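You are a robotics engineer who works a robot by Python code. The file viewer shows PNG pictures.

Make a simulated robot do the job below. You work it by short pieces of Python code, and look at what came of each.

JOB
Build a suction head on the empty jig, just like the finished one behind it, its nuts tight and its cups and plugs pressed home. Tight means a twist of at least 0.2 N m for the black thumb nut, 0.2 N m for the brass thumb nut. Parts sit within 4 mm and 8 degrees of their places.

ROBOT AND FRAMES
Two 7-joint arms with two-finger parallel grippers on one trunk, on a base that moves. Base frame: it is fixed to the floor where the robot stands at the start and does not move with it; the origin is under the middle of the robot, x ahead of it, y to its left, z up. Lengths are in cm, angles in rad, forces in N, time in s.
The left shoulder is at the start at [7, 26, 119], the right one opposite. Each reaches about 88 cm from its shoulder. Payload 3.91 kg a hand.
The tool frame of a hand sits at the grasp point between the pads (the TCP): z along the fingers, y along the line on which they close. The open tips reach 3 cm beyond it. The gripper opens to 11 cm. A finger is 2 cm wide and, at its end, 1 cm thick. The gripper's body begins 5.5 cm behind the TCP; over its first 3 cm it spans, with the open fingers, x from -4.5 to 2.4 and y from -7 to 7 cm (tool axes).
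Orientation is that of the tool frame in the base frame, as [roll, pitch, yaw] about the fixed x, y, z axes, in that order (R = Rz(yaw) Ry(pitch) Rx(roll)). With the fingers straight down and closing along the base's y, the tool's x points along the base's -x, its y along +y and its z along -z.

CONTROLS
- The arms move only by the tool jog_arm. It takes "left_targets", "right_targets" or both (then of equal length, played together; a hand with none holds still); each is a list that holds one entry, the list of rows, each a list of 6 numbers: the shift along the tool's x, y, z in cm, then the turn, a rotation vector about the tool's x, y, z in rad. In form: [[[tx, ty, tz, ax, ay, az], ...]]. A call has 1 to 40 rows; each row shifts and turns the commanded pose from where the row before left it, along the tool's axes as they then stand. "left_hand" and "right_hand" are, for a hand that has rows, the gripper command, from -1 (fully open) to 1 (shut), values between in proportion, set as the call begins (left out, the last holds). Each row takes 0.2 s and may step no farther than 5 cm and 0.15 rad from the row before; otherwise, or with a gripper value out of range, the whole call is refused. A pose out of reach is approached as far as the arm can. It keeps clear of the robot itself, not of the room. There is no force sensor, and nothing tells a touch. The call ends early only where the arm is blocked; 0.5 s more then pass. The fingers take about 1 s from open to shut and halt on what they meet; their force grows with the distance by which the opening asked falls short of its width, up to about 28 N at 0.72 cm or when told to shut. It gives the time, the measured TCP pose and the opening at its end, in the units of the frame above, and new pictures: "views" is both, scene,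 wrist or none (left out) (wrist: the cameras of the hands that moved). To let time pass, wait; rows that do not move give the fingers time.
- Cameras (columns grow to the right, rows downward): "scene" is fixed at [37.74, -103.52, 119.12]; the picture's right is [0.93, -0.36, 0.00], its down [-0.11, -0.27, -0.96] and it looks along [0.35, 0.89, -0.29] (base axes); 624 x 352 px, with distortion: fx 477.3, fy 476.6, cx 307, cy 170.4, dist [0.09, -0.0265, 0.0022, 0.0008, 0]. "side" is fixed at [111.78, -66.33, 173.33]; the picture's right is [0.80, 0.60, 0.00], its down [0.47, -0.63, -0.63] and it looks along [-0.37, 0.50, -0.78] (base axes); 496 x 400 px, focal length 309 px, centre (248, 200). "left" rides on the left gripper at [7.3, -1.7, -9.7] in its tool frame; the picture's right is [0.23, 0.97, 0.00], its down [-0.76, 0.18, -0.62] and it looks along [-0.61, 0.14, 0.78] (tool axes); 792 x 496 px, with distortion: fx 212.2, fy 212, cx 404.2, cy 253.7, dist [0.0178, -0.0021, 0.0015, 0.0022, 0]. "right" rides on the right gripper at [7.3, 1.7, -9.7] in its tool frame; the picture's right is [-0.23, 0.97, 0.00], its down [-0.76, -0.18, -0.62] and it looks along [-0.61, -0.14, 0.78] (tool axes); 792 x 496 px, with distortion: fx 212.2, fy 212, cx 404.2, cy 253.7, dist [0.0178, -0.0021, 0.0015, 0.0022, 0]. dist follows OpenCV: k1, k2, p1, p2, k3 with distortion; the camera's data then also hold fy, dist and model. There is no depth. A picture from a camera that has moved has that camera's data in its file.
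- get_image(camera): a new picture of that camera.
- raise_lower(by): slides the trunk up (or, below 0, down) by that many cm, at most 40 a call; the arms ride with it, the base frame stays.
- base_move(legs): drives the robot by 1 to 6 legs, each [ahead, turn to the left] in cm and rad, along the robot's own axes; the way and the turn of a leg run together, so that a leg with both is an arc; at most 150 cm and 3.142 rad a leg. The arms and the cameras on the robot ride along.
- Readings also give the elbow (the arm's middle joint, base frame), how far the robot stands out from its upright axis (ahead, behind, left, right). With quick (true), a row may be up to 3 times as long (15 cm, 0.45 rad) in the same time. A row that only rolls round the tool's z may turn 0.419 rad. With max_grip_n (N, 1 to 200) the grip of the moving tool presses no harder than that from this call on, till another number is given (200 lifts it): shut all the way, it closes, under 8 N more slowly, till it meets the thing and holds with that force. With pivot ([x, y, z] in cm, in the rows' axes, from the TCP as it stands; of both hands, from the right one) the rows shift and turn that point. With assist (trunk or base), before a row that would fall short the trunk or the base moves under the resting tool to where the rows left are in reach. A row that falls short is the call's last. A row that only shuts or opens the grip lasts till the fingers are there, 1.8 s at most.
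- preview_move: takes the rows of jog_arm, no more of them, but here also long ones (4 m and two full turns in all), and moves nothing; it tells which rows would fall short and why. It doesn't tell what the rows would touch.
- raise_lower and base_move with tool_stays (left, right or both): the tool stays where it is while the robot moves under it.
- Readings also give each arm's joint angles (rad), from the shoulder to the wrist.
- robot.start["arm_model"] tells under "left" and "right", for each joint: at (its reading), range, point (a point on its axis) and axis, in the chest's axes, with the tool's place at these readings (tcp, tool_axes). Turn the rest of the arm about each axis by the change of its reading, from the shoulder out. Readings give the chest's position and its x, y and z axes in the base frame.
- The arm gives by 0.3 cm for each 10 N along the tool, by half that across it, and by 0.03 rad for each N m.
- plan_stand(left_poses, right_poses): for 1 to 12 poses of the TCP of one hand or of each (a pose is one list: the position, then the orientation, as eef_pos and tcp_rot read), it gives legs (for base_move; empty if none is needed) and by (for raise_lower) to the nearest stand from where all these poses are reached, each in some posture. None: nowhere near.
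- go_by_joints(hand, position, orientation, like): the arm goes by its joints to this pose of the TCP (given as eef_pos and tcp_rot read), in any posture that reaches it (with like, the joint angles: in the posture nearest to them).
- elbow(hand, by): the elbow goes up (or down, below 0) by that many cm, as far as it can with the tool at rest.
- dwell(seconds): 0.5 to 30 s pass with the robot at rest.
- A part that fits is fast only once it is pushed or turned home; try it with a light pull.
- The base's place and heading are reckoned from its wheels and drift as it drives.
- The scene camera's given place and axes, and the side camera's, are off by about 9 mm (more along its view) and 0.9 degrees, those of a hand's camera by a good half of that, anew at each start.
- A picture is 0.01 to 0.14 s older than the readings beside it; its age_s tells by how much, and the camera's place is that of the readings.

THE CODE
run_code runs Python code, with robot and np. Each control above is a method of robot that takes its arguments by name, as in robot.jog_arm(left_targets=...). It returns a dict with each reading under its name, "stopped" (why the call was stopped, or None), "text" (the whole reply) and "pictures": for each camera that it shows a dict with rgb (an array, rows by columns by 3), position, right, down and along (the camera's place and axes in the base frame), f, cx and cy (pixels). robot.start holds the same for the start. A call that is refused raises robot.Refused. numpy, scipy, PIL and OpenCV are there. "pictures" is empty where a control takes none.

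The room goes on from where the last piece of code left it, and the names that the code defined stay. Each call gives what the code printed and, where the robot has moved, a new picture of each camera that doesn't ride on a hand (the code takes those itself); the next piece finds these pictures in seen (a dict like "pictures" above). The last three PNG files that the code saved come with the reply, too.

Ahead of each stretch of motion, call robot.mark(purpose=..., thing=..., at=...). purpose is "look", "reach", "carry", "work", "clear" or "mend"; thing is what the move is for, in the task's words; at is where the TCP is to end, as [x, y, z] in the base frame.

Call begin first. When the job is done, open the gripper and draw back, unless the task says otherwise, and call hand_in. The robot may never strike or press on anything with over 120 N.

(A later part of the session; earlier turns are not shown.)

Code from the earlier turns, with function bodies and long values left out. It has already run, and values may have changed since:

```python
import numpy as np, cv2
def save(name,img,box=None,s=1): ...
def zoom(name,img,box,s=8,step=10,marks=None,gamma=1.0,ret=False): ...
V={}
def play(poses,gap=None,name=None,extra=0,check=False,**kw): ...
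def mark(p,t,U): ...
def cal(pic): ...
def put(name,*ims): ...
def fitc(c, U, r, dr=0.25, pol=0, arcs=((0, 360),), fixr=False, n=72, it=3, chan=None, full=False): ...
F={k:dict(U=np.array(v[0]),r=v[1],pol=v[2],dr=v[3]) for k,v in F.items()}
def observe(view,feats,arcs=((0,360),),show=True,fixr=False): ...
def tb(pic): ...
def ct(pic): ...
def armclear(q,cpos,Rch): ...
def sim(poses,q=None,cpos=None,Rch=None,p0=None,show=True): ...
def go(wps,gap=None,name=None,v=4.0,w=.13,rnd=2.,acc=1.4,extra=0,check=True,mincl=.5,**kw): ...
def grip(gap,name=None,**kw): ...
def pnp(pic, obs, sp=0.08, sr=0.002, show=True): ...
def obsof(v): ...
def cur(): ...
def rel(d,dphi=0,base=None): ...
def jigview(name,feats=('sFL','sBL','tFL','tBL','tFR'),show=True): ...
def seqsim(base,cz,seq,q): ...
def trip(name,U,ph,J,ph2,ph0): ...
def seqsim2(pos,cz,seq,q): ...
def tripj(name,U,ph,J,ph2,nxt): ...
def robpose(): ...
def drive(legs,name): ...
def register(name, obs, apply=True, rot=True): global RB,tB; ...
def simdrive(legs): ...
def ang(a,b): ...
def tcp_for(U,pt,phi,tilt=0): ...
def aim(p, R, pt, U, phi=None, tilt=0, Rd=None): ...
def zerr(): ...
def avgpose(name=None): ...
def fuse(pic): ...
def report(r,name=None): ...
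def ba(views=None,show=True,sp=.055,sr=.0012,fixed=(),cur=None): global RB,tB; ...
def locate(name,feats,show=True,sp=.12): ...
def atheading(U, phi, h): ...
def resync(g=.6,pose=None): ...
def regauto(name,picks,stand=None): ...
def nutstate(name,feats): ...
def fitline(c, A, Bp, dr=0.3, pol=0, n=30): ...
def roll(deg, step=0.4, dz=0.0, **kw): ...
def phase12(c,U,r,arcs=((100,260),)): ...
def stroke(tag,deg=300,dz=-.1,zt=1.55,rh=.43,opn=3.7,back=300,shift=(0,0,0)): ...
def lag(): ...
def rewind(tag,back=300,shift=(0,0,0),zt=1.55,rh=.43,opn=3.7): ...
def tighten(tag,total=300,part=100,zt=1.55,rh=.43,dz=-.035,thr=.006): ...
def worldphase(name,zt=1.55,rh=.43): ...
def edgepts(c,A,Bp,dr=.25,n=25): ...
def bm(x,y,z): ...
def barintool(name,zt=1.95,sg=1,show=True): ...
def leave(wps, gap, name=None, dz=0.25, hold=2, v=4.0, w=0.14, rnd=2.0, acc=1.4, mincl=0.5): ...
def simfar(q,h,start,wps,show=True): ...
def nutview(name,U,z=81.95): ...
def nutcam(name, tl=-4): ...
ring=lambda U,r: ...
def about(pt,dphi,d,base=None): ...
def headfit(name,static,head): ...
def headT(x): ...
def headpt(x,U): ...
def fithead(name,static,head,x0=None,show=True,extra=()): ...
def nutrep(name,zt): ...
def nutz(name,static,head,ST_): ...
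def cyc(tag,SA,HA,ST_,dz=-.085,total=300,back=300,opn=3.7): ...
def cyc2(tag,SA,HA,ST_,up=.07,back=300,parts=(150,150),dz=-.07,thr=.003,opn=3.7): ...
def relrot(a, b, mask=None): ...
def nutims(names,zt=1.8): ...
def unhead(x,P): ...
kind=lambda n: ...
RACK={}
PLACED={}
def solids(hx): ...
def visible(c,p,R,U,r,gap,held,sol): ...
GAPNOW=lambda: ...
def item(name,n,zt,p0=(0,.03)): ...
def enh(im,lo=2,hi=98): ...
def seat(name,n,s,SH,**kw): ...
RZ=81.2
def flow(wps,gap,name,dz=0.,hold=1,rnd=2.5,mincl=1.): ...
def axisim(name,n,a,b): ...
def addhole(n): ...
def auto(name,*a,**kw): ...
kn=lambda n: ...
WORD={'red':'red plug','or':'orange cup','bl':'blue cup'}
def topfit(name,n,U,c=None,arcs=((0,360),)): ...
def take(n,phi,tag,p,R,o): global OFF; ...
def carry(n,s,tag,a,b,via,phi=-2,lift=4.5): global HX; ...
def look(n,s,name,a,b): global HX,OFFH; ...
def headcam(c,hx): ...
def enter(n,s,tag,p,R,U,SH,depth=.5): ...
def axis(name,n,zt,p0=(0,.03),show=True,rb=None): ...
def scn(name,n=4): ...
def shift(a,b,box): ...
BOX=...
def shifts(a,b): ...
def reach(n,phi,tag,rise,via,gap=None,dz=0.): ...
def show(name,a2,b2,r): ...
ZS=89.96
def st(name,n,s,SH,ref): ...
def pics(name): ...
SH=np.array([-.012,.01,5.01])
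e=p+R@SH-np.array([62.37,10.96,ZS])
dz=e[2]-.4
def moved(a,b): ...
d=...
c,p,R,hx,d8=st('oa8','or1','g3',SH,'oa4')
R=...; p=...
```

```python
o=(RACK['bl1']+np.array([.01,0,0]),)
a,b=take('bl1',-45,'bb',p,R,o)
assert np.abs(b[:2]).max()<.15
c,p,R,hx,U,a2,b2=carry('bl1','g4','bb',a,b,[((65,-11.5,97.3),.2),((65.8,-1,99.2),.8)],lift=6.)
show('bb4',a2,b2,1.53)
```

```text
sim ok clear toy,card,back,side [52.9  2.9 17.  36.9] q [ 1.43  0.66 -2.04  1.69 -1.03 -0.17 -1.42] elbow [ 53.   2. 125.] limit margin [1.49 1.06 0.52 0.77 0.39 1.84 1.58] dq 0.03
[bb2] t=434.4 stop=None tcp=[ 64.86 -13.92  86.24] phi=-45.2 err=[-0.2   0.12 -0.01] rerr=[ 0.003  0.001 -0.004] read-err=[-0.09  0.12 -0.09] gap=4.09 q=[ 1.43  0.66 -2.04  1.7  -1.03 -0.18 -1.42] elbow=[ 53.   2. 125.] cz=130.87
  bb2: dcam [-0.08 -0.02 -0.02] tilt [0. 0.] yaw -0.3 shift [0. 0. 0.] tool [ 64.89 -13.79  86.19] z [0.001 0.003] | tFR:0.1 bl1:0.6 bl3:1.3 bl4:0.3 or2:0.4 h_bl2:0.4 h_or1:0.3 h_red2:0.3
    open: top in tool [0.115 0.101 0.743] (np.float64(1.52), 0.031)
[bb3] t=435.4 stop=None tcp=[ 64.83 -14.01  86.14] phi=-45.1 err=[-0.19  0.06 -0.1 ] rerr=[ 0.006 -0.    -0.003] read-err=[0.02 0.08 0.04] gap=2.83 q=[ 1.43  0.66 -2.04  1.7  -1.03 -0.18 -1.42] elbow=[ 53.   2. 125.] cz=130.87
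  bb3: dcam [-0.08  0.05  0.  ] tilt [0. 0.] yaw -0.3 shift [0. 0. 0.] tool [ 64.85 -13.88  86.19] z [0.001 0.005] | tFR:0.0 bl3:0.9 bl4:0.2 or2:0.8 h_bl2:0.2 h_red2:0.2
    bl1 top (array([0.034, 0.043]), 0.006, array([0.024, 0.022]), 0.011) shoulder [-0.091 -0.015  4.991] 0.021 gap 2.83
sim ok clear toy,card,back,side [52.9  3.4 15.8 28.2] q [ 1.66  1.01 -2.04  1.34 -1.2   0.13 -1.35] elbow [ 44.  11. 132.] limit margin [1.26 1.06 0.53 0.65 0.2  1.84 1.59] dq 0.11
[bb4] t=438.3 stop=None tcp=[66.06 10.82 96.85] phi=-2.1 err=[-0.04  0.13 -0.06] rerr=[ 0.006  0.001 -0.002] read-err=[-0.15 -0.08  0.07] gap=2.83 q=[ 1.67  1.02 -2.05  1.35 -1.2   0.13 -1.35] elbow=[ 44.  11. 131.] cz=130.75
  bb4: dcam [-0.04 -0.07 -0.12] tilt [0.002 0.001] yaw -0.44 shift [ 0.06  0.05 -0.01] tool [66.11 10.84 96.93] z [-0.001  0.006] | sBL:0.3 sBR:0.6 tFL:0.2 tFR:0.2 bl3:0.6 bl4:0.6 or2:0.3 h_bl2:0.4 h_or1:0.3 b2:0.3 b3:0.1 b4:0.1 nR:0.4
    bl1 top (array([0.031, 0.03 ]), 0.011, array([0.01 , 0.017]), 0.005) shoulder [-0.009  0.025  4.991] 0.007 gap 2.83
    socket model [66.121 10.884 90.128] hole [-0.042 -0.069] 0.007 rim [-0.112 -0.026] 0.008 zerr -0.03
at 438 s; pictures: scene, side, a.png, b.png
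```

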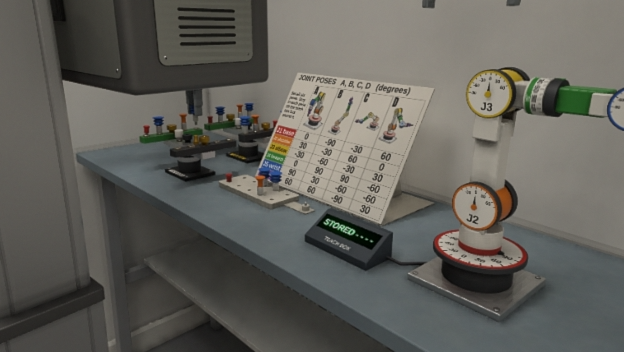

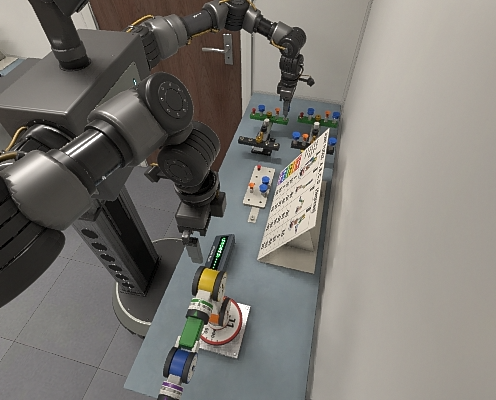

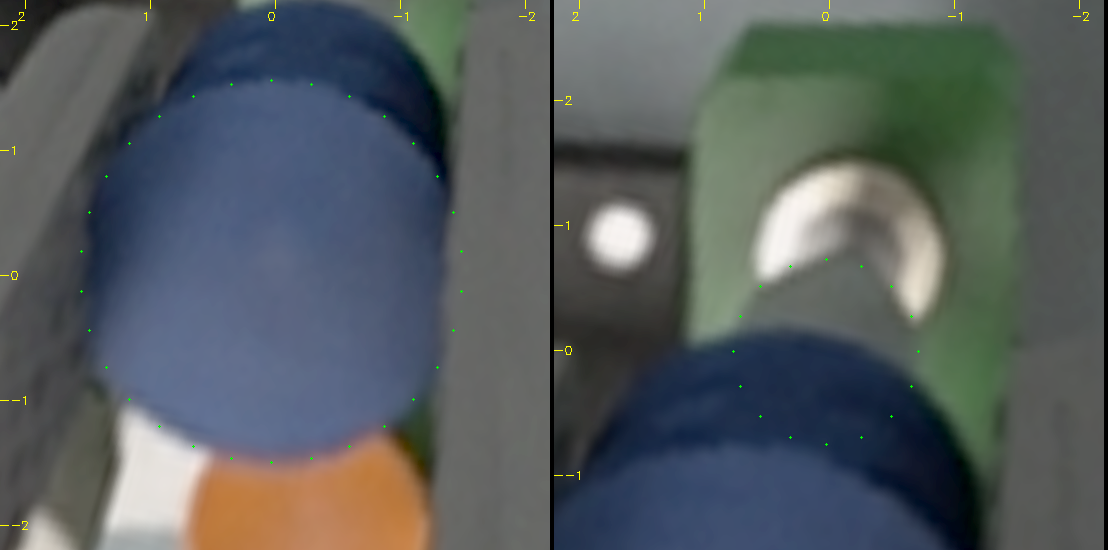

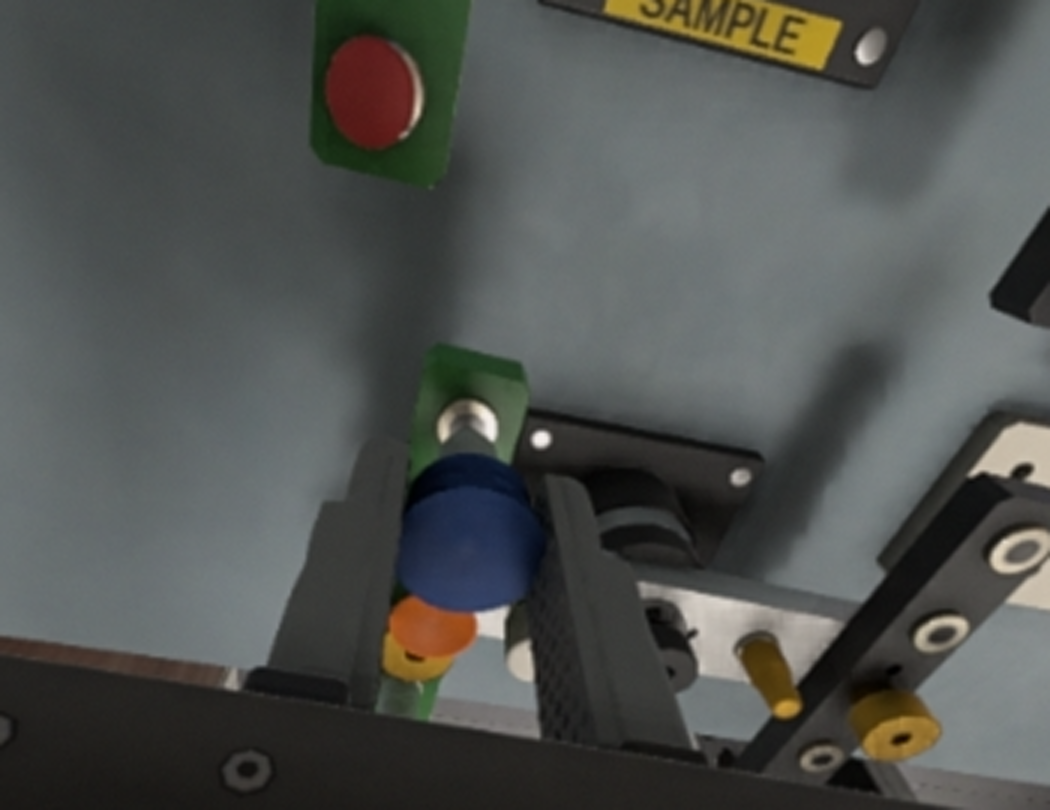

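```python
ZS=90.0
def insert(n,s,tag,c,p,R,hx,SH,off=(-.03,-.03)):
    U=headpt(hx,F[s]['U']);U[2]=90.13;ph=np.degrees(np.arctan2(R[1,0],R[0,0]))
    o=fitc(c,U,.85,.2,0,arcs=((ph-100,ph+100),),fixr=True);assert o[2]<.02 and np.abs(o[0]-U).max()<.22,o
    T=np.r_[o[0][:2]+off,ZS];e=p+R@SH-T;print('target',T.round(3),'err',e.round(3));assert np.abs(e[:2]).max()<.35
    scn(tag+'4');base=(p-cur()[0])[2];dz=e[2]-.42
    play([rel([-e[0]*.9,-e[1]*.9,-dz*f]) for f in (.25,.6,.88,1.)],name=tag+'5')
    c,p,R,hx,d=st(tag+'5',n,s,SH,tag+'4');load=(p-cur()[0])[2]-base;e=p+R@SH-T;print('   load',round(load,2),'err',e.round(3))
    if load>.15 or moved(tag+'4',tag+'5')>.3: pics(tag+'5');return False,d,e
    mark('work',WORD[kn(n)],cur()[0]-[0,0,e[2]]);k=np.clip(-e[:2]*.5,-.04,.04)
    play([rel([k[0]*.6,k[1]*.6,-e[2]*.5]),rel([k[0],k[1],-e[2]])],name=tag+'6')
    c,p,R,hx,d=st(tag+'6',n,s,SH,tag+'4');e=p+R@SH-T
    if moved(tag+'4',tag+'6')>.5: pics(tag+'6');return False,d,e
    play([rel([0,0,-.15]),rel([0,0,-.3])],name=tag+'7')
    c,p,R,hx,d=st(tag+'7',n,s,SH,tag+'4');pics(tag+'7');e=p+R@SH-T
    return True,d,e
SH=np.array([-.005,.02,4.99])
ok,d,e=insert('bl1','g4','bb',c,p,R,hx,SH);print(ok,d,e)
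```

```text
target [65.98  10.828 90.   ] err [0.119 0.022 1.94 ]
[bb5] t=439.4 stop=None tcp=[65.98 10.74 95.47] phi=-2.0 err=[-0.02  0.06  0.08] rerr=[ 0.004  0.004 -0.   ] read-err=[-0.01  0.01 -0.11] gap=2.83 q=[ 1.64  1.01 -2.05  1.33 -1.17  0.13 -1.35] elbow=[ 44.  11. 131.] cz=130.75
  bb5: dcam [-0.04 -0.03 -0.09] tilt [0.013 0.004] yaw -0.39 shift [ 0.    0.02 -0.01] tool [66.03 10.82 95.46] z [-0.002  0.005] | sBL:0.2 sBR:0.4 tFL:0.3 tFR:0.2 bl3:0.3 bl4:0.1 or2:0.5 h_bl2:0.3 h_or1:0.6 b3:0.1 b4:0.1
   shoulder over socket [-0.06  0.02  0.25] zerr 0.03 cmd z 95.39 pnp-cmd [0.04 0.15 0.07]
    bl1 top (array([0.036, 0.04 ]), 0.01, array([-0.006,  0.037]), 0.012) shoulder [ 0.318 -0.067  4.99 ] 0.017 gap 2.83
   shift px bb4 -> bb5 {'gF': [0.01, 0.01], 'gB': [0.01, 0.01], 'bF': [-0.02, 0.01], 'bB': [0.01, 0.01], 'red': [0.02, 0.0], 'jig': [0.01, 0.01]}
   gap to seat 0.47
   load 0.05 err [ 0.037 -0.009  0.474]
[bb6] t=440.1 stop=None tcp=[66.06 10.74 95.11] phi=-2.1 err=[0.08 0.07 0.2 ] rerr=[ 0.003  0.002 -0.002] read-err=[-0.24  0.07 -0.04] gap=2.83 q=[ 1.63  1.01 -2.05  1.33 -1.16  0.12 -1.35] elbow=[ 44.  11. 131.] cz=130.75
  bb6: dcam [-0.01 -0.07 -0.02] tilt [0.009 0.006] yaw -0.36 shift [-0.01  0.03 -0.01] tool [66.   10.81 95.06] z [-0.001  0.004] | sBL:0.1 sBR:0.4 tFL:0.3 tFR:0.2 bl3:0.3 bl4:0.4 or2:0.5 h_bl2:0.3 h_or1:0.4 b3:0.1 b4:0.0
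   shoulder over socket [-0.08 -0.03 -0.11] zerr 0.17 cmd z 94.92 pnp-cmd [0.02 0.14 0.14]
    bl1 top (array([0.037, 0.039]), 0.012, array([0.01, 0.03]), 0.013) shoulder [ 0.196 -0.031  4.99 ] 0.021 gap 2.83
   shift px bb4 -> bb6 {'gF': [0.01, 0.01], 'gB': [0.0, -0.0], 'bF': [0.01, 0.01], 'bB': [0.01, 0.05], 'red': [0.01, 0.01], 'jig': [0.01, 0.0]}
   gap to seat 0.07
[bb7] t=440.7 stop=None tcp=[66.07 10.76 95.07] phi=-2.1 err=[0.09 0.08 0.46] rerr=[ 0.001  0.002 -0.002] read-err=[-0.25  0.08 -0.04] gap=2.83 q=[ 1.62  1.01 -2.05  1.32 -1.16  0.13 -1.35] elbow=[ 44.  11. 130.] cz=130.76
  bb7: dcam [-0.02 -0.07 -0.01] tilt [0.007 0.006] yaw -0.36 shift [-0.01  0.03 -0.01] tool [66.01 10.84 95.01] z [-0.001  0.001] | sBL:0.2 sBR:0.4 tFL:0.2 tFR:0.2 bl3:0.2 bl4:0.2 or2:0.5 h_bl2:0.4 h_or1:0.4 b3:0.1 b4:0.0
   shoulder over socket [-0.08 -0.02 -0.14] zerr 0.44 cmd z 94.62 pnp-cmd [0.03 0.16 0.4 ]
    bl1 top (array([0.036, 0.034]), 0.012, array([-0.001,  0.021]), 0.018) shoulder [ 0.153 -0.081  4.99 ] 0.027 gap 2.83
   shift px bb4 -> bb7 {'gF': [0.05, 0.01], 'gB': [0.03, -0.08], 'bF': [0.01, 0.01], 'bB': [0.0, 0.01], 'red': [0.06, -0.01], 'jig': [0.01, 0.01]}
   gap to seat 0.02
True [-0.075 -0.022 -0.136] [ 0.02  -0.006  0.024]
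at 441 s; pictures: scene, side, b.png, a.png
```

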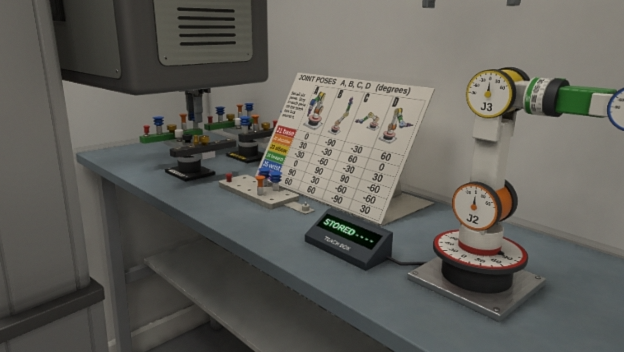

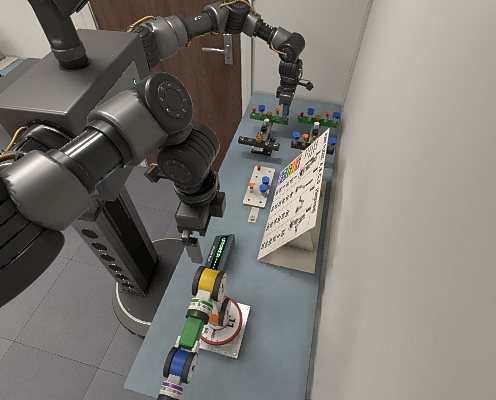

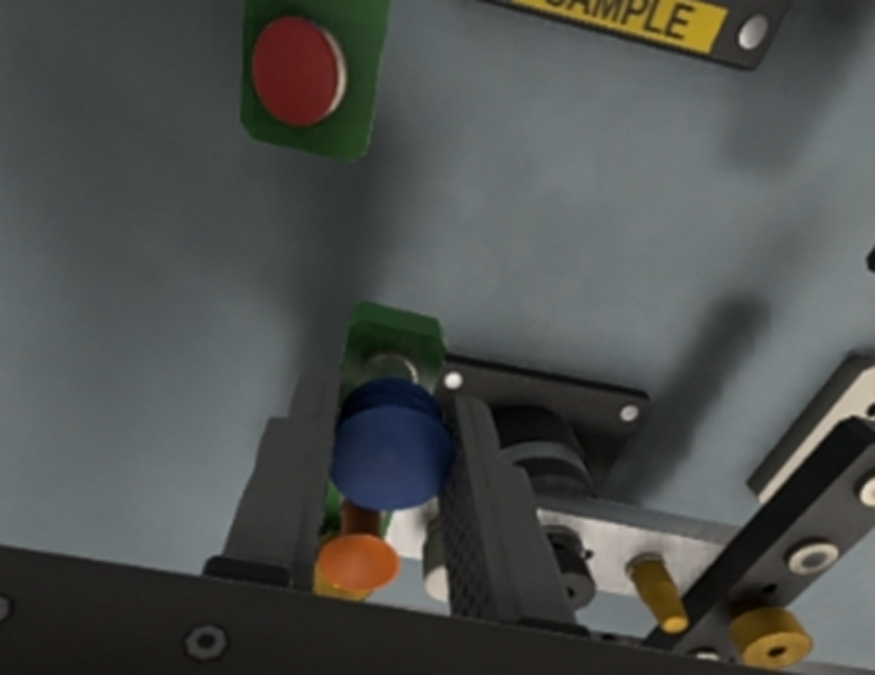

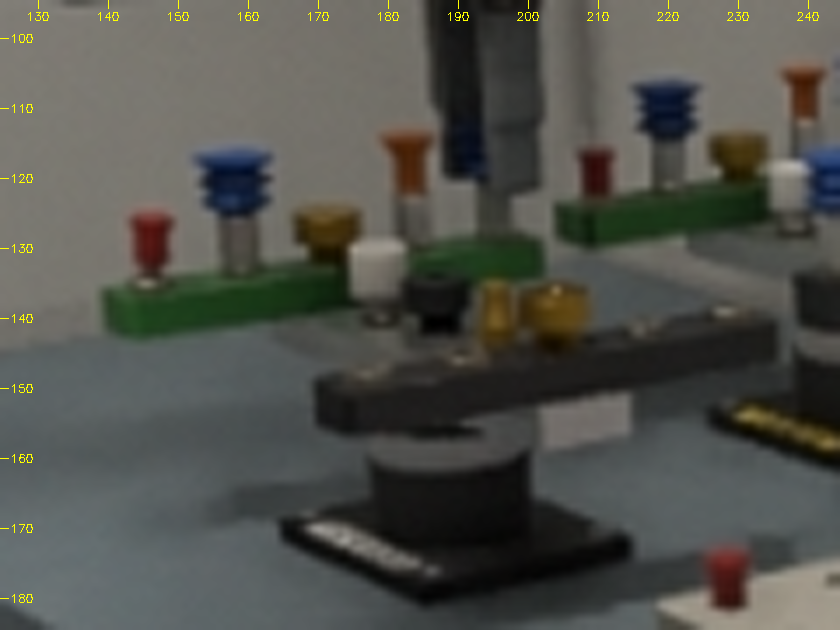

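```python
def pull(n,s,tag,SH):
    p7=auto(tag+'7',held=(n,(SH[0],SH[1],SH[2]-(kind(n)['top']-RZ))),stilt=.04,show=False)[1]
    ov=p7[2]-cur()[0][2]-.03;up=ov+.3
    play([rel([0,0,up*.55]),rel([0,0,up])],name=tag+'8')
    c,p,R,hx,d8=st(tag+'8',n,s,SH,tag+'4');lagz=(cur()[0]-p)[2];print('   pull lag',round(lagz,2),'hand rose',round(p[2]-p7[2],2))
    return d8,lagz
d8,lg=pull('bl1','g4','bb',SH)
if d8[2]<d[2]+.08 and lg>.08:
    PLACED['g4']=('bl1',94.39)
    c,p,R,o=reach('bl3',-90,'bc',4.2,[((65.3,-3,98.8),.4),((64.9,-16,96.),.9)],gap=4.1,dz=-.3)
    scn('bc1');shifts('bb4','bc1');pics('bc1')
else: pics('bb8')
```

```text
[bb8] t=441.6 stop=None tcp=[65.96 10.78 95.12] phi=-2.2 err=[-0.02  0.11 -0.16] rerr=[ 0.004 -0.002 -0.003] read-err=[-0.04 -0.05  0.16] gap=2.83 q=[ 1.63  1.02 -2.04  1.34 -1.16  0.12 -1.35] elbow=[ 44.  11. 131.] cz=130.74
  bb8: dcam [-0.   -0.05  0.02] tilt [0.017 0.   ] yaw -0.52 shift [-0.    0.03 -0.01] tool [65.96 10.78 95.15] z [0.003 0.004] | sBL:0.3 sBR:0.4 tFL:0.3 tFR:0.2 bl3:0.3 bl4:0.3 or2:0.5 h_bl2:0.3 h_or1:0.4 b3:0.1 b4:0.1
   shoulder over socket [-0.1   0.01 -0.14] zerr -0.08 cmd z 95.28 pnp-cmd [-0.02  0.1  -0.13]
    bl1 top (array([0.034, 0.039]), 0.013, array([-0.01 ,  0.015]), 0.018) shoulder [ 0.135 -0.086  4.99 ] 0.02 gap 2.83
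   shift px bb4 -> bb8 {'gF': [0.02, -0.04], 'gB': [0.02, -0.15], 'bF': [-0.02, 0.14], 'bB': [0.04, 0.18], 'red': [-0.01, -0.17], 'jig': [0.01, 0.0]}
   gap to seat 0.16
   pull lag 0.13 hand rose 0.14
sim ok clear toy,card,back,side [41.7  5.4 15.8 28.1] q [ 1.51  0.48 -2.06  1.78 -1.08 -0.15 -1.94] elbow [ 57.  -3. 127.] limit margin [1.24 0.88 0.51 0.62 0.21 1.85 1.06] dq 0.09
[bc1] t=446.1 stop=None tcp=[ 64.86 -22.34  89.22] phi=-90.2 err=[-0.19  0.09 -0.11] rerr=[ 0.001  0.001 -0.003] read-err=[-0.12  0.04  0.2 ] gap=4.15 q=[ 1.5   0.49 -2.04  1.79 -1.09 -0.16 -1.95] elbow=[ 57.  -3. 127.] cz=130.76
  bc1: dcam [-0.08 -0.    0.08] tilt [0. 0.] yaw -0.44 shift [0. 0. 0.] tool [ 64.87 -22.25  89.25] z [-0.  0.] | bl3:1.2 bl4:0.9 or2:0.2 red1:0.2 h_bl1:0.2 h_brf:0.1 h_or1:0.2 h_wh:0.2
    bl3 [ 64.945 -22.338  85.45 ] (np.float64(1.437), 0.018) model [ 64.92 -22.25  85.45]
   shift px bb4 -> bc1 {'gF': [0.03, 0.0], 'gB': [0.06, -0.02], 'bF': [0.01, -0.01], 'bB': [0.01, 0.06], 'red': [0.07, 0.01], 'jig': [0.02, -0.0]}
at 446 s; pictures: scene, side, b.png, a.png
```

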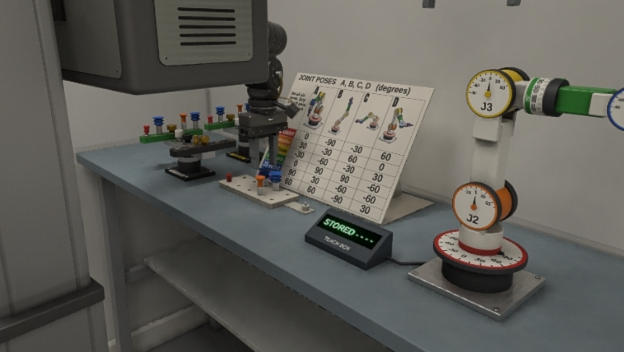

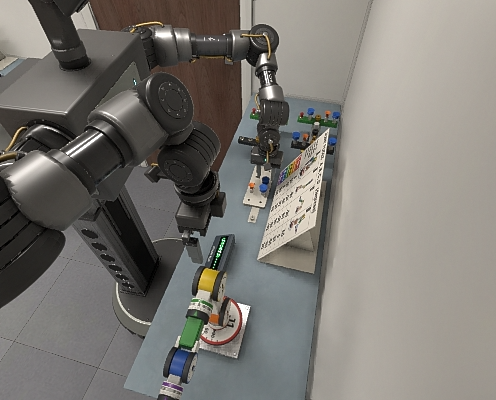

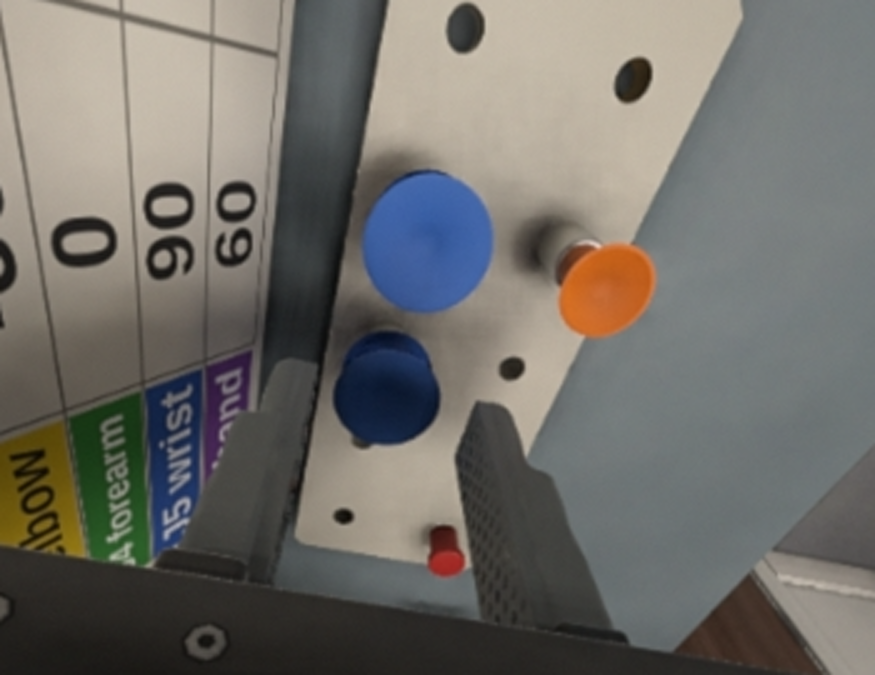

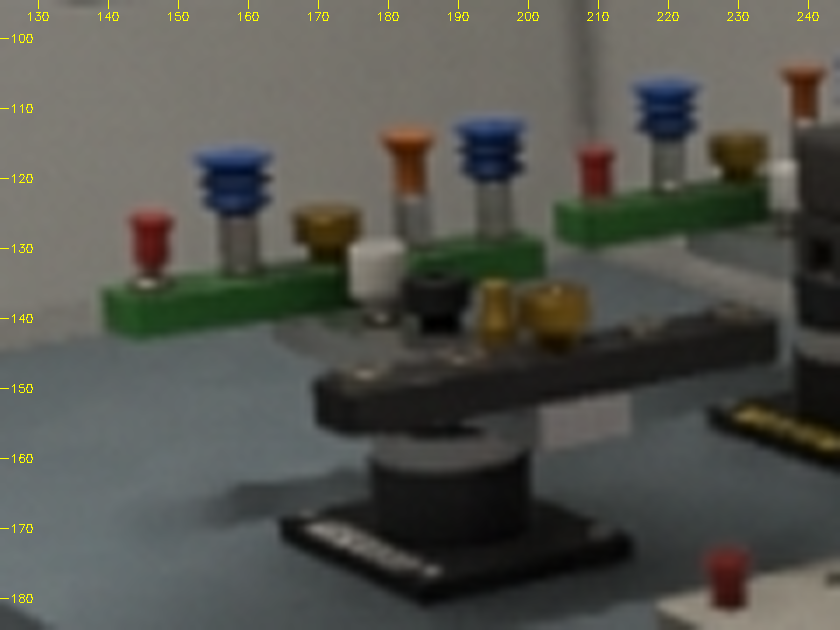

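```python
o=(RACK['bl3']+np.array([0,-.01,0]),)
a,b=take('bl3',-90,'bc',p,R,o)
assert np.abs(b[:2]).max()<.2
c,p,R,hx,U,a2,b2=carry('bl3','b1','bc',a,b,[((61,-18.5,96.3),.3),((54,-11,99.),.8)],lift=6.3)
show('bc4',a2,b2,1.53)
```

```text
sim ok clear toy,card,back,side [41.7  3.8 20.1 42.9] q [ 1.44  0.46 -2.06  1.71 -1.04 -0.19 -2.  ] elbow [ 57.  -4. 125.] limit margin [1.47 0.86 0.51 0.74 0.38 1.82 1.01] dq 0.02
[bc2] t=447.4 stop=None tcp=[ 64.9  -22.32  86.27] phi=-90.3 err=[-0.22  0.11  0.05] rerr=[ 0.002 -0.    -0.005] read-err=[-0.08 -0.03  0.1 ] gap=4.15 q=[ 1.46  0.47 -2.08  1.74 -1.03 -0.18 -1.98] elbow=[ 57.  -4. 125.] cz=130.49
  bc2: dcam [-0.08  0.01  0.1 ] tilt [0. 0.] yaw -0.44 shift [0. 0. 0.] tool [ 64.92 -22.25  86.25] z [-0.     0.001] | bl3:0.9 bl4:0.6 or2:0.1 h_bl1:0.5 h_brf:0.3 h_wh:0.2
    open: top in tool [ 0.064 -0.018  0.797] (np.float64(1.449), 0.014)
[bc3] t=448.4 stop=None tcp=[ 64.93 -22.31  86.24] phi=-90.3 err=[-0.19  0.13  0.02] rerr=[ 0.002  0.001 -0.004] read-err=[-0.07 -0.04  0.1 ] gap=2.91 q=[ 1.46  0.47 -2.08  1.73 -1.03 -0.18 -1.99] elbow=[ 57.  -4. 125.] cz=130.49
  bc3: dcam [-0.07 -0.    0.12] tilt [0. 0.] yaw -0.44 shift [0. 0. 0.] tool [ 64.95 -22.24  86.19] z [-0.001  0.001] | bl4:0.7 or2:0.3 h_bl1:0.3 h_brf:0.2 h_or1:0.2 h_wh:0.1
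    bl3 top (array([0.004, 0.057]), 0.009, array([0.017, 0.015]), 0.01) shoulder [-0.022  0.02   5.019] 0.004 gap 2.91
sim ok clear toy,card,back,side [41.7  4.3 20.2 26.6] q [ 1.7   1.11 -2.07  2.31 -1.25 -0.21 -0.54] elbow [ 41.  13. 131.] limit margin [1.22 0.87 0.49 0.16 0.18 1.79 1.03] dq 0.07
[bc4] t=452.1 stop=None tcp=[50.85 -6.25 96.89] phi=-2.4 err=[-0.22  0.22 -0.04] rerr=[ 0.002 -0.    -0.006] read-err=[-0.01  0.   -0.04] gap=2.91 q=[ 1.69  1.12 -2.07  2.32 -1.24 -0.22 -0.55] elbow=[ 40.  13. 131.] cz=130.53
  bc4: dcam [ 0.11 -0.11 -0.02] tilt [ 0.001 -0.   ] yaw -0.12 shift [-0.01  0.01 -0.02] tool [50.96 -6.3  96.81] z [0.001 0.004] | sFL:0.1 sFR:0.4 or2:0.0 red1:0.2 h_bl2:0.2 h_bl3:0.2 h_or1:0.2 h_red2:0.2 b2:0.4 nB:0.5 nR:0.1
    bl3 top (array([-0.   ,  0.053]), 0.005, array([0.006, 0.065]), 0.009) shoulder [-0.04   0.027  5.019] 0.011 gap 2.91
    socket model [51.103 -6.363 90.092] hole [0.024 0.033] 0.011 rim [-0.036  0.081] 0.015 zerr -0.06
at 452 s; pictures: scene, side, a.png, b.png
```

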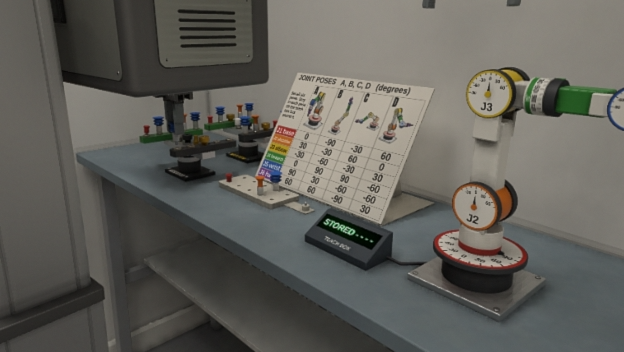

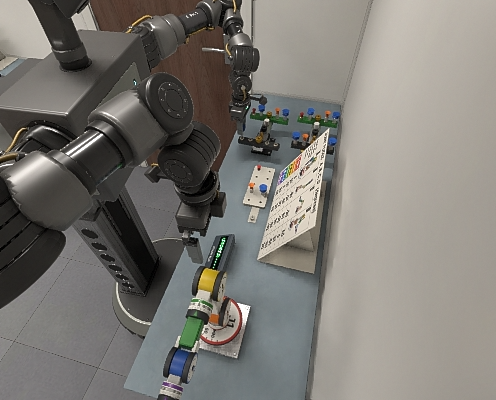

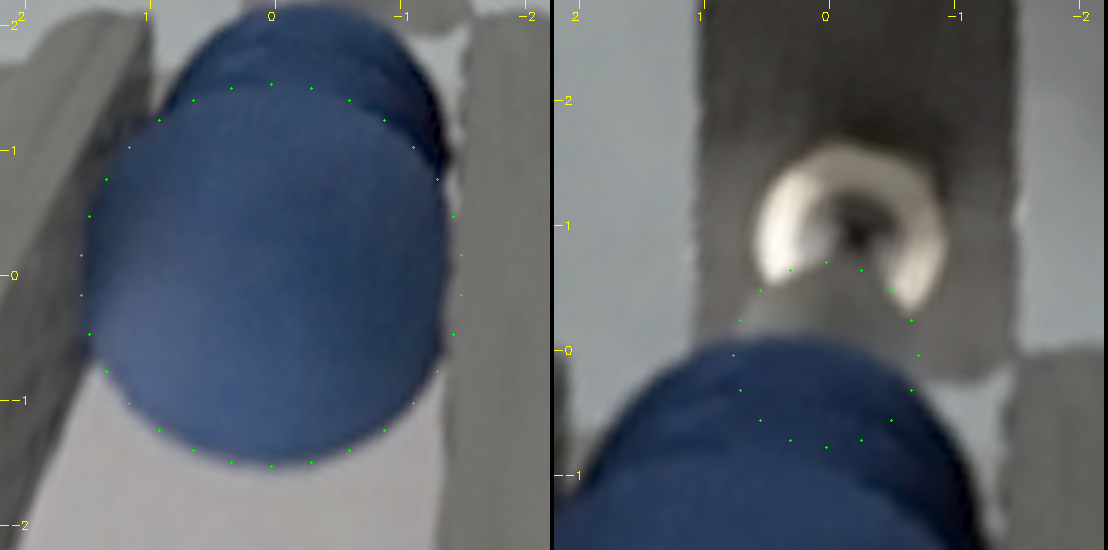

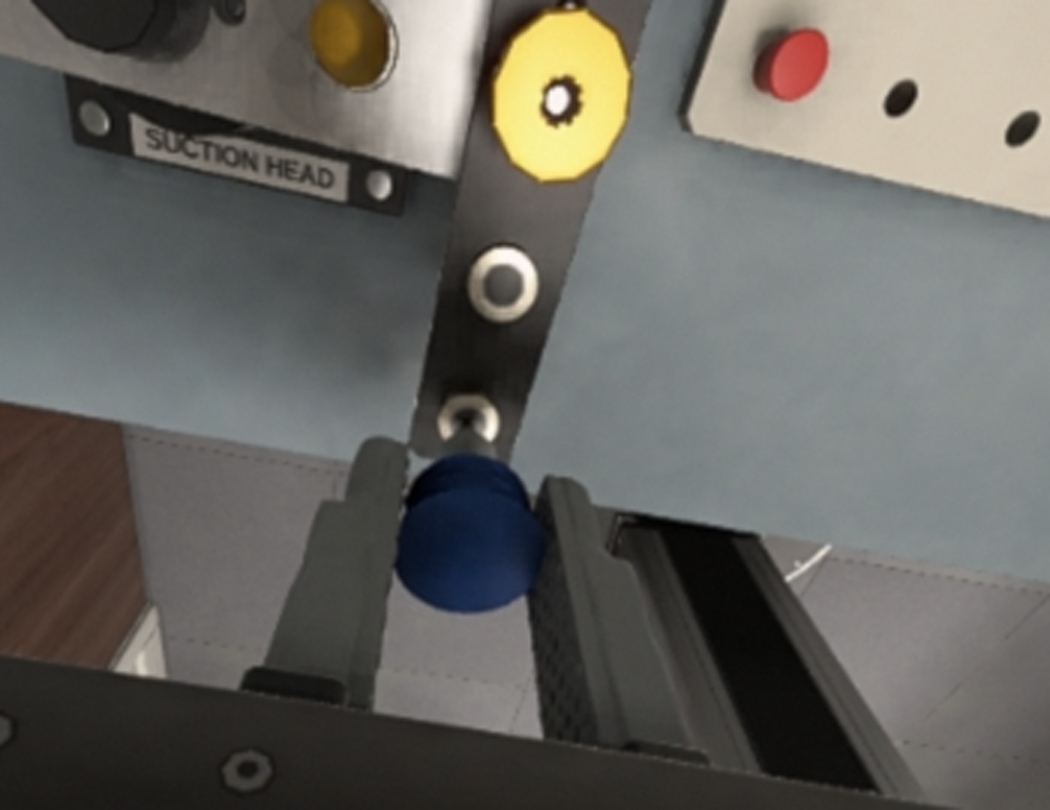

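```python
BOX['bF']=(167,151,185,160)
SH=np.array([-.03,.025,5.02])
ok,d,e=insert('bl3','b1','bc',c,p,R,hx,SH);print(ok,d,e)
```

```text
target [51.051 -6.309 90.   ] err [-0.119  0.002  1.792]
[bc5] t=453.2 stop=None tcp=[51.14 -6.38 95.7 ] phi=-2.4 err=[-0.04  0.08  0.14] rerr=[ 0.002 -0.002 -0.008] read-err=[-0.14  0.04 -0.04] gap=2.91 q=[ 1.66  1.11 -2.08  2.29 -1.22 -0.25 -0.57] elbow=[ 41.  13. 131.] cz=130.53
  bc5: dcam [-0.02 -0.09  0.09] tilt [ 0.002 -0.002] yaw -0.12 shift [-0.    0.01 -0.02] tool [51.07 -6.31 95.55] z [0.002 0.004] | sFL:0.2 sFR:0.3 or2:0.3 red1:0.2 h_bl2:0.3 h_bl3:0.2 h_or1:0.3 h_red2:0.3 b2:0.4 nB:0.5 nR:0.0
   shoulder over socket [-0.05  0.05  0.46] zerr 0.12 cmd z 95.56 pnp-cmd [-0.11  0.15 -0.  ]
    bl3 top (array([-0.002,  0.052]), 0.004, array([0.   , 0.053]), 0.013) shoulder [-0.031  0.017  5.02 ] 0.014 gap 2.91
   shift px bc4 -> bc5 {'gF': [0.01, 0.01], 'gB': [0.0, 0.01], 'bF': [0.01, 0.01], 'bB': [0.01, 0.01], 'red': [0.01, 0.0], 'jig': [0.01, 0.01]}
   gap to seat 0.53
   load 0.11 err [-0.005 -0.008  0.534]
[bc6] t=453.9 stop=None tcp=[51.15 -6.38 95.03] phi=-2.4 err=[-0.03  0.08  0.  ] rerr=[-0.001 -0.002 -0.007] read-err=[-0.12  0.05 -0.03] gap=2.91 q=[ 1.64  1.1  -2.08  2.28 -1.2  -0.26 -0.58] elbow=[ 41.  13. 130.] cz=130.53
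  bc6: dcam [-0.02 -0.01 -0.01] tilt [ 0.004 -0.003] yaw -0.09 shift [ 0.    0.02 -0.02] tool [51.09 -6.3  95.01] z [0.001 0.003] | sFL:0.1 sFR:0.3 or2:0.3 red1:0.2 h_bl3:0.2 h_or1:0.4 h_red2:0.2 b2:0.3 nB:0.3 nR:0.0
   shoulder over socket [-0.04  0.06 -0.06] zerr -0.01 cmd z 95.02 pnp-cmd [-0.1   0.16 -0.01]
    bl3 top (array([-0.003,  0.047]), 0.007, array([-0.007,  0.047]), 0.01) shoulder [ 0.095 -0.016  5.02 ] 0.016 gap 2.91
   shift px bc4 -> bc6 {'gF': [0.0, 0.0], 'gB': [0.01, 0.01], 'bF': [0.01, 0.01], 'bB': [0.0, 0.01], 'red': [0.01, 0.0], 'jig': [0.01, 0.01]}
   gap to seat -0.01
[bc7] t=454.7 stop=None tcp=[50.96 -6.5  94.98] phi=-2.3 err=[-0.22 -0.04  0.26] rerr=[ 0.    -0.004 -0.006] read-err=[-0.04  0.09  0.03] gap=2.91 q=[ 1.64  1.1  -2.08  2.28 -1.2  -0.26 -0.58] elbow=[ 41.  13. 130.] cz=130.54
  bc7: dcam [-0.02 -0.13 -0.03] tilt [ 0.011 -0.007] yaw -0.01 shift [ 0.    0.02 -0.03] tool [51.04 -6.37 94.94] z [0.003 0.003] | sFL:0.2 sFR:0.4 or2:0.4 red1:0.2 h_bl3:0.3 h_or1:0.5 h_red2:0.3 b2:0.5 nB:0.3 nR:0.0
   shoulder over socket [-0.06  0.05 -0.06] zerr 0.27 cmd z 94.72 pnp-cmd [-0.14  0.09  0.22]
    bl3 top (array([-0.003,  0.048]), 0.006, array([0.006, 0.037]), 0.014) shoulder [ 0.118 -0.035  5.02 ] 0.01 gap 2.91
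   shift px bc4 -> bc7 {'gF': [0.01, 0.01], 'gB': [-0.01, -0.01], 'bF': [0.01, 0.17], 'bB': [0.08, 0.26], 'red': [-0.04, -0.09], 'jig': [0.0, 0.02]}
   gap to seat -0.08
True [-0.059  0.051 -0.055] [-0.024 -0.067 -0.077]
at 455 s; pictures: scene, side, b.png, a.png
```

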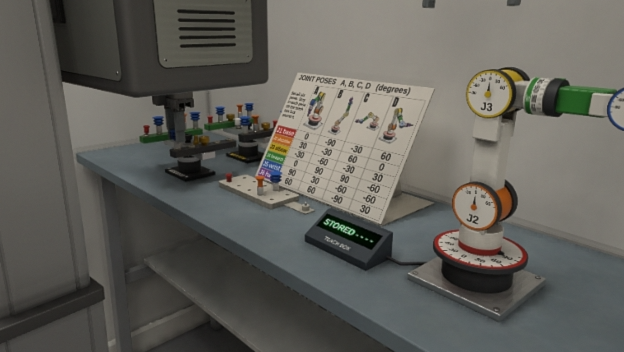

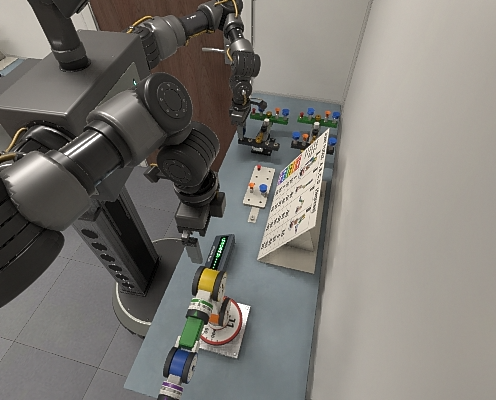

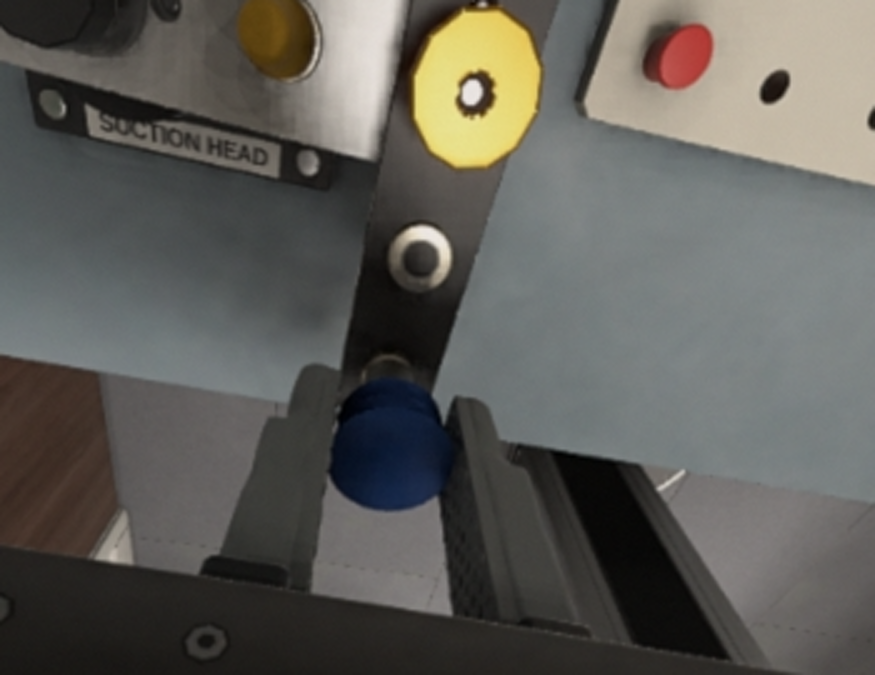

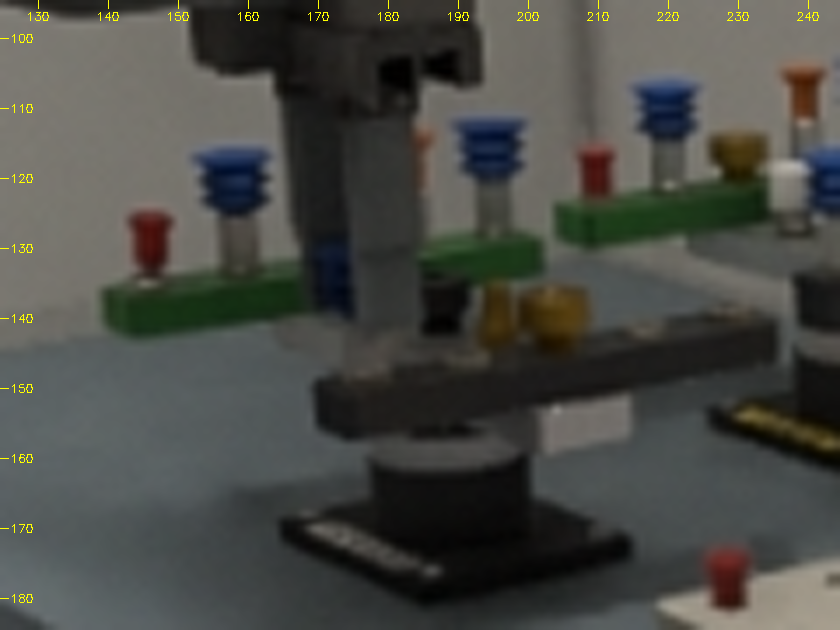

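```python
d8,lg=pull('bl3','b1','bc',SH)
if d8[2]<d[2]+.08 and lg>.08:
    PLACED['b1']=('bl3',94.39)
    c,p,R,o=reach('or2',-2,'ob',4.2,[((55.5,-15,97.5),.5)],gap=3.9,dz=-.3)
    scn('ob1');shifts('bc4','ob1');pics('ob1')
else: pics('bc8')
```

```text
[bc8] t=455.5 stop=None tcp=[51.06 -6.39 95.04] phi=-2.4 err=[-0.12  0.07 -0.17] rerr=[-0.005  0.    -0.007] read-err=[-0.14  0.12 -0.16] gap=2.91 q=[ 1.64  1.11 -2.07  2.28 -1.2  -0.26 -0.58] elbow=[ 41.  13. 131.] cz=130.52
  bc8: dcam [ 0.01 -0.04 -0.13] tilt [ 0.003 -0.001] yaw -0.07 shift [-0.    0.01 -0.03] tool [51.09 -6.29 95.04] z [-0.001 -0.003] | sFL:0.1 sFR:0.4 or2:0.4 red1:0.1 h_bl3:0.3 h_or1:0.3 h_red2:0.3 b2:0.4 nB:0.4 nR:0.1
   shoulder over socket [-0.05  0.05 -0.05] zerr -0.25 cmd z 95.21 pnp-cmd [-0.09  0.17 -0.18]
    bl3 top (array([-0.004,  0.047]), 0.005, array([-0.002,  0.054]), 0.011) shoulder [ 0.12  -0.014  5.02 ] 0.009 gap 2.91
   shift px bc4 -> bc8 {'gF': [0.03, 0.0], 'gB': [0.0, 0.03], 'bF': [0.03, -0.04], 'bB': [0.01, 0.01], 'red': [0.01, -0.0], 'jig': [0.0, 0.01]}
   gap to seat 0.02
   pull lag 0.18 hand rose 0.09
sim ok clear toy,card,back,side [40.5  8.4 21.6 26.6] q [ 1.47  0.42 -2.    1.94 -1.16 -0.25 -0.19] elbow [ 58.  -5. 126.] limit margin [1.23 0.82 0.49 0.17 0.18 1.75 2.44] dq 0.12
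[ob1] t=458.6 stop=None tcp=[ 60.31 -26.65  89.32] phi=-2.3 err=[-0.16 -0.02 -0.04] rerr=[ 0.003  0.    -0.006] read-err=[ 0.04 -0.04  0.02] gap=3.93 q=[ 1.46  0.42 -1.99  1.95 -1.17 -0.27 -0.2 ] elbow=[ 58.  -6. 125.] cz=130.87
  ob1: dcam [-0.11 -0.    0.08] tilt [0.001 0.001] yaw 0.37 shift [ 0.01  0.   -0.  ] tool [ 60.24 -26.55  89.27] z [-0.002  0.003] | sFR:0.6 sBR:0.6 bl4:1.5 or2:0.4 red1:0.3 h_bl1:0.1 h_bl2:0.1 h_bl3:0.1 h_brf:0.1 h_or1:0.0 h_red2:0.1 h_wh:0.2 b2:0.0
    or2 [ 60.288 -26.454  85.49 ] (np.float64(1.11), 0.018) model [ 60.32 -26.45  85.49]
   shift px bc4 -> ob1 {'gF': [-0.02, 0.04], 'gB': [0.0, 0.0], 'bF': [0.11, -0.04], 'bB': [0.03, 0.06], 'red': [0.03, 0.03], 'jig': [0.08, -0.05]}
at 459 s; pictures: scene, side, b.png, a.png
```

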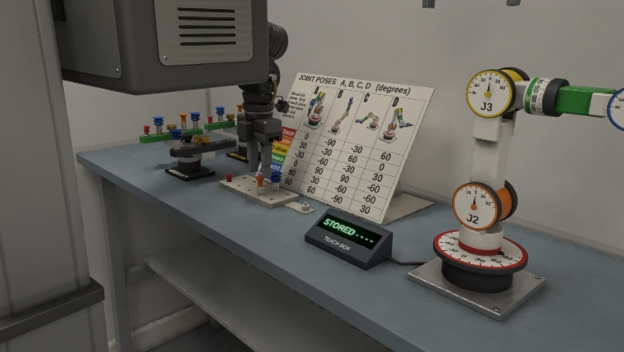

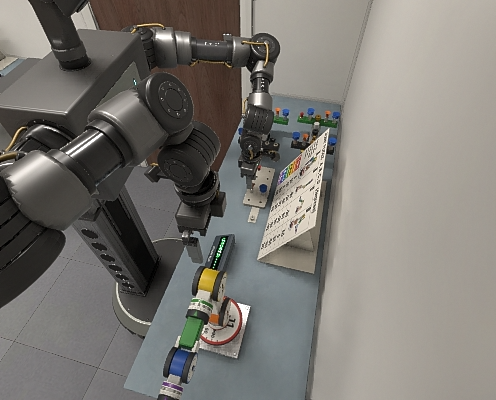

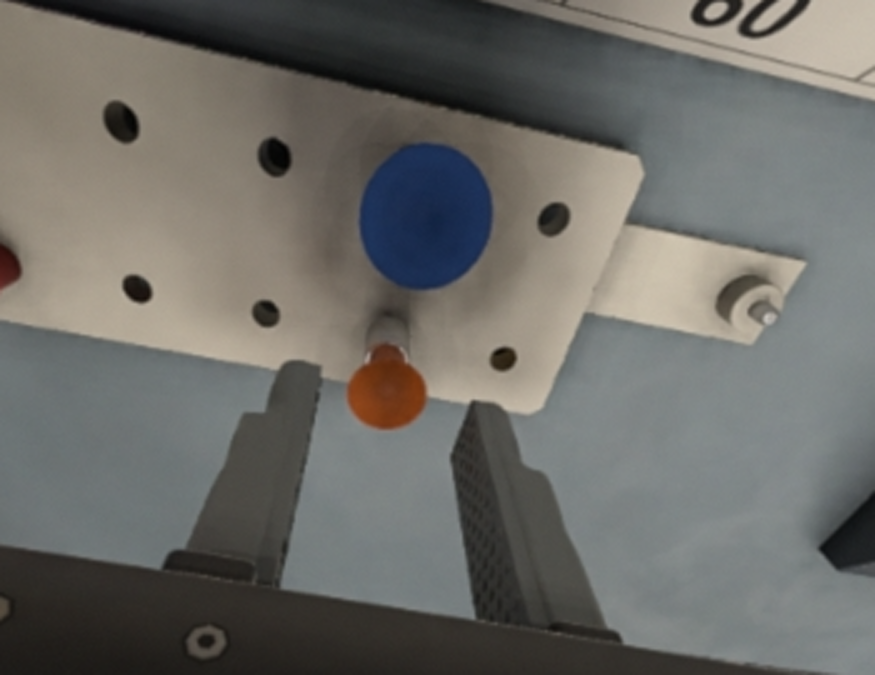

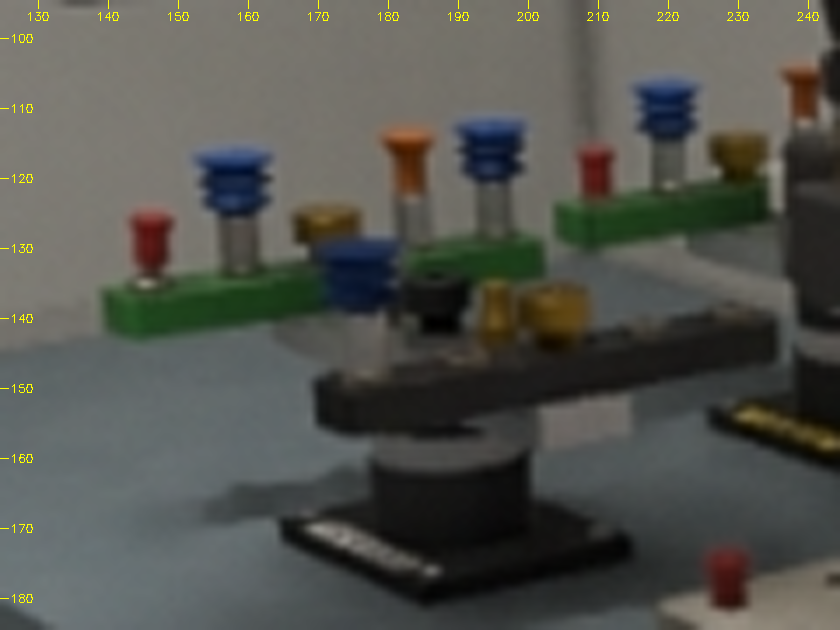

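```python
o=(.5*(o[0]+RACK['or2']),)
a,b=take('or2',-2,'ob',p,R,o)
assert np.abs(b[:2]).max()<.2
a=np.array([a[0],.03,a[2]])
c,p,R,hx,U,a2,b2=carry('or2','b2','ob',a,b,[((58.3,-20,96.),.3),((55.5,-11.5,99.),.8)],lift=5.5)
show('ob4',a2,b2,1.13)
```

```text
sim ok clear toy,card,back,side [40.5  6.8 21.5 44.9] q [ 1.39  0.42 -2.01  1.87 -1.12 -0.3  -0.27] elbow [ 58.  -6. 123.] limit margin [1.53 0.82 0.55 0.59 0.31 1.71 2.73] dq 0.04
[ob2] t=459.6 stop=None tcp=[ 60.32 -26.42  86.12] phi=-2.4 err=[-0.2   0.1  -0.15] rerr=[ 0.003 -0.001 -0.006] read-err=[-0.11  0.09  0.11] gap=3.93 q=[ 1.39  0.42 -2.02  1.87 -1.11 -0.31 -0.27] elbow=[ 58.  -6. 123.] cz=131.26
  ob2: dcam [ 0.   -0.    0.05] tilt [0. 0.] yaw -0.12 shift [0. 0. 0.] tool [ 60.23 -26.34  86.14] z [0.    0.005] | sFR:0.0 bl4:1.3 or2:0.7 red1:0.3 h_bl1:0.3 h_bl2:0.0 h_bl3:0.1 h_or1:0.1 h_red2:0.1 h_wh:0.3
    open: top in tool [0.046 0.106 0.648] (np.float64(1.108), 0.014)
[ob3] t=460.6 stop=None tcp=[ 60.29 -26.52  86.34] phi=-2.3 err=[-0.23  0.05  0.07] rerr=[ 0.003 -0.    -0.006] read-err=[-0.05  0.01 -0.  ] gap=2.11 q=[ 1.39  0.41 -2.02  1.87 -1.11 -0.31 -0.27] elbow=[ 58.  -6. 123.] cz=131.26
  ob3: dcam [-0.06 -0.07  0.11] tilt [0. 0.] yaw -0.12 shift [0. 0. 0.] tool [ 60.23 -26.42  86.22] z [0.    0.004] | sFR:0.0 bl4:1.2 red1:0.2 h_bl1:0.3 h_bl2:0.2 h_bl3:0.1 h_brf:0.1 h_or1:0.1 h_red2:0.1 h_wh:0.2
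    or2 top (array([0.02 , 0.052]), 0.011) shoulder [0.052 0.046 4.977] 0.01 gap 2.11
sim ok clear toy,card,back,side [40.6  7.3 21.5 27.8] q [ 1.67  1.05 -2.04  2.18 -1.22 -0.18 -0.6 ] elbow [ 43.  12. 132.] limit margin [1.26 0.82 0.53 0.27 0.21 1.72 2.4 ] dq 0.12
[ob4] t=463.0 stop=None tcp=[54.49 -6.36 96.96] phi=-2.4 err=[-0.21  0.2   0.01] rerr=[ 0.004 -0.001 -0.006] read-err=[-0.09 -0.04 -0.05] gap=2.11 q=[ 1.67  1.05 -2.04  2.19 -1.23 -0.18 -0.6 ] elbow=[ 42.  12. 132.] cz=131.08
  ob4: dcam [ 0.01 -0.11 -0.06] tilt [-0.003  0.   ] yaw -0.12 shift [ 0.02 -0.03 -0.  ] tool [54.56 -6.33 96.91] z [0.001 0.005] | sBL:0.1 sBR:0.6 bl4:0.5 red1:0.3 h_bl1:0.2 h_bl2:0.1 h_bl3:0.0 h_brf:0.3 h_or1:0.1 h_or2:0.2 h_red2:0.1 b3:0.2 nB:0.4 nR:1.1 nL:0.1
    or2 top (array([0.115, 0.042]), 0.017) shoulder [0.066 0.06  4.977] 0.009 gap 2.11
    socket model [54.709 -6.454 90.152] hole [0.066 0.039] 0.014 rim [-0.022  0.096] 0.01 zerr -0.02
at 463 s; pictures: scene, side, a.png, b.png
```

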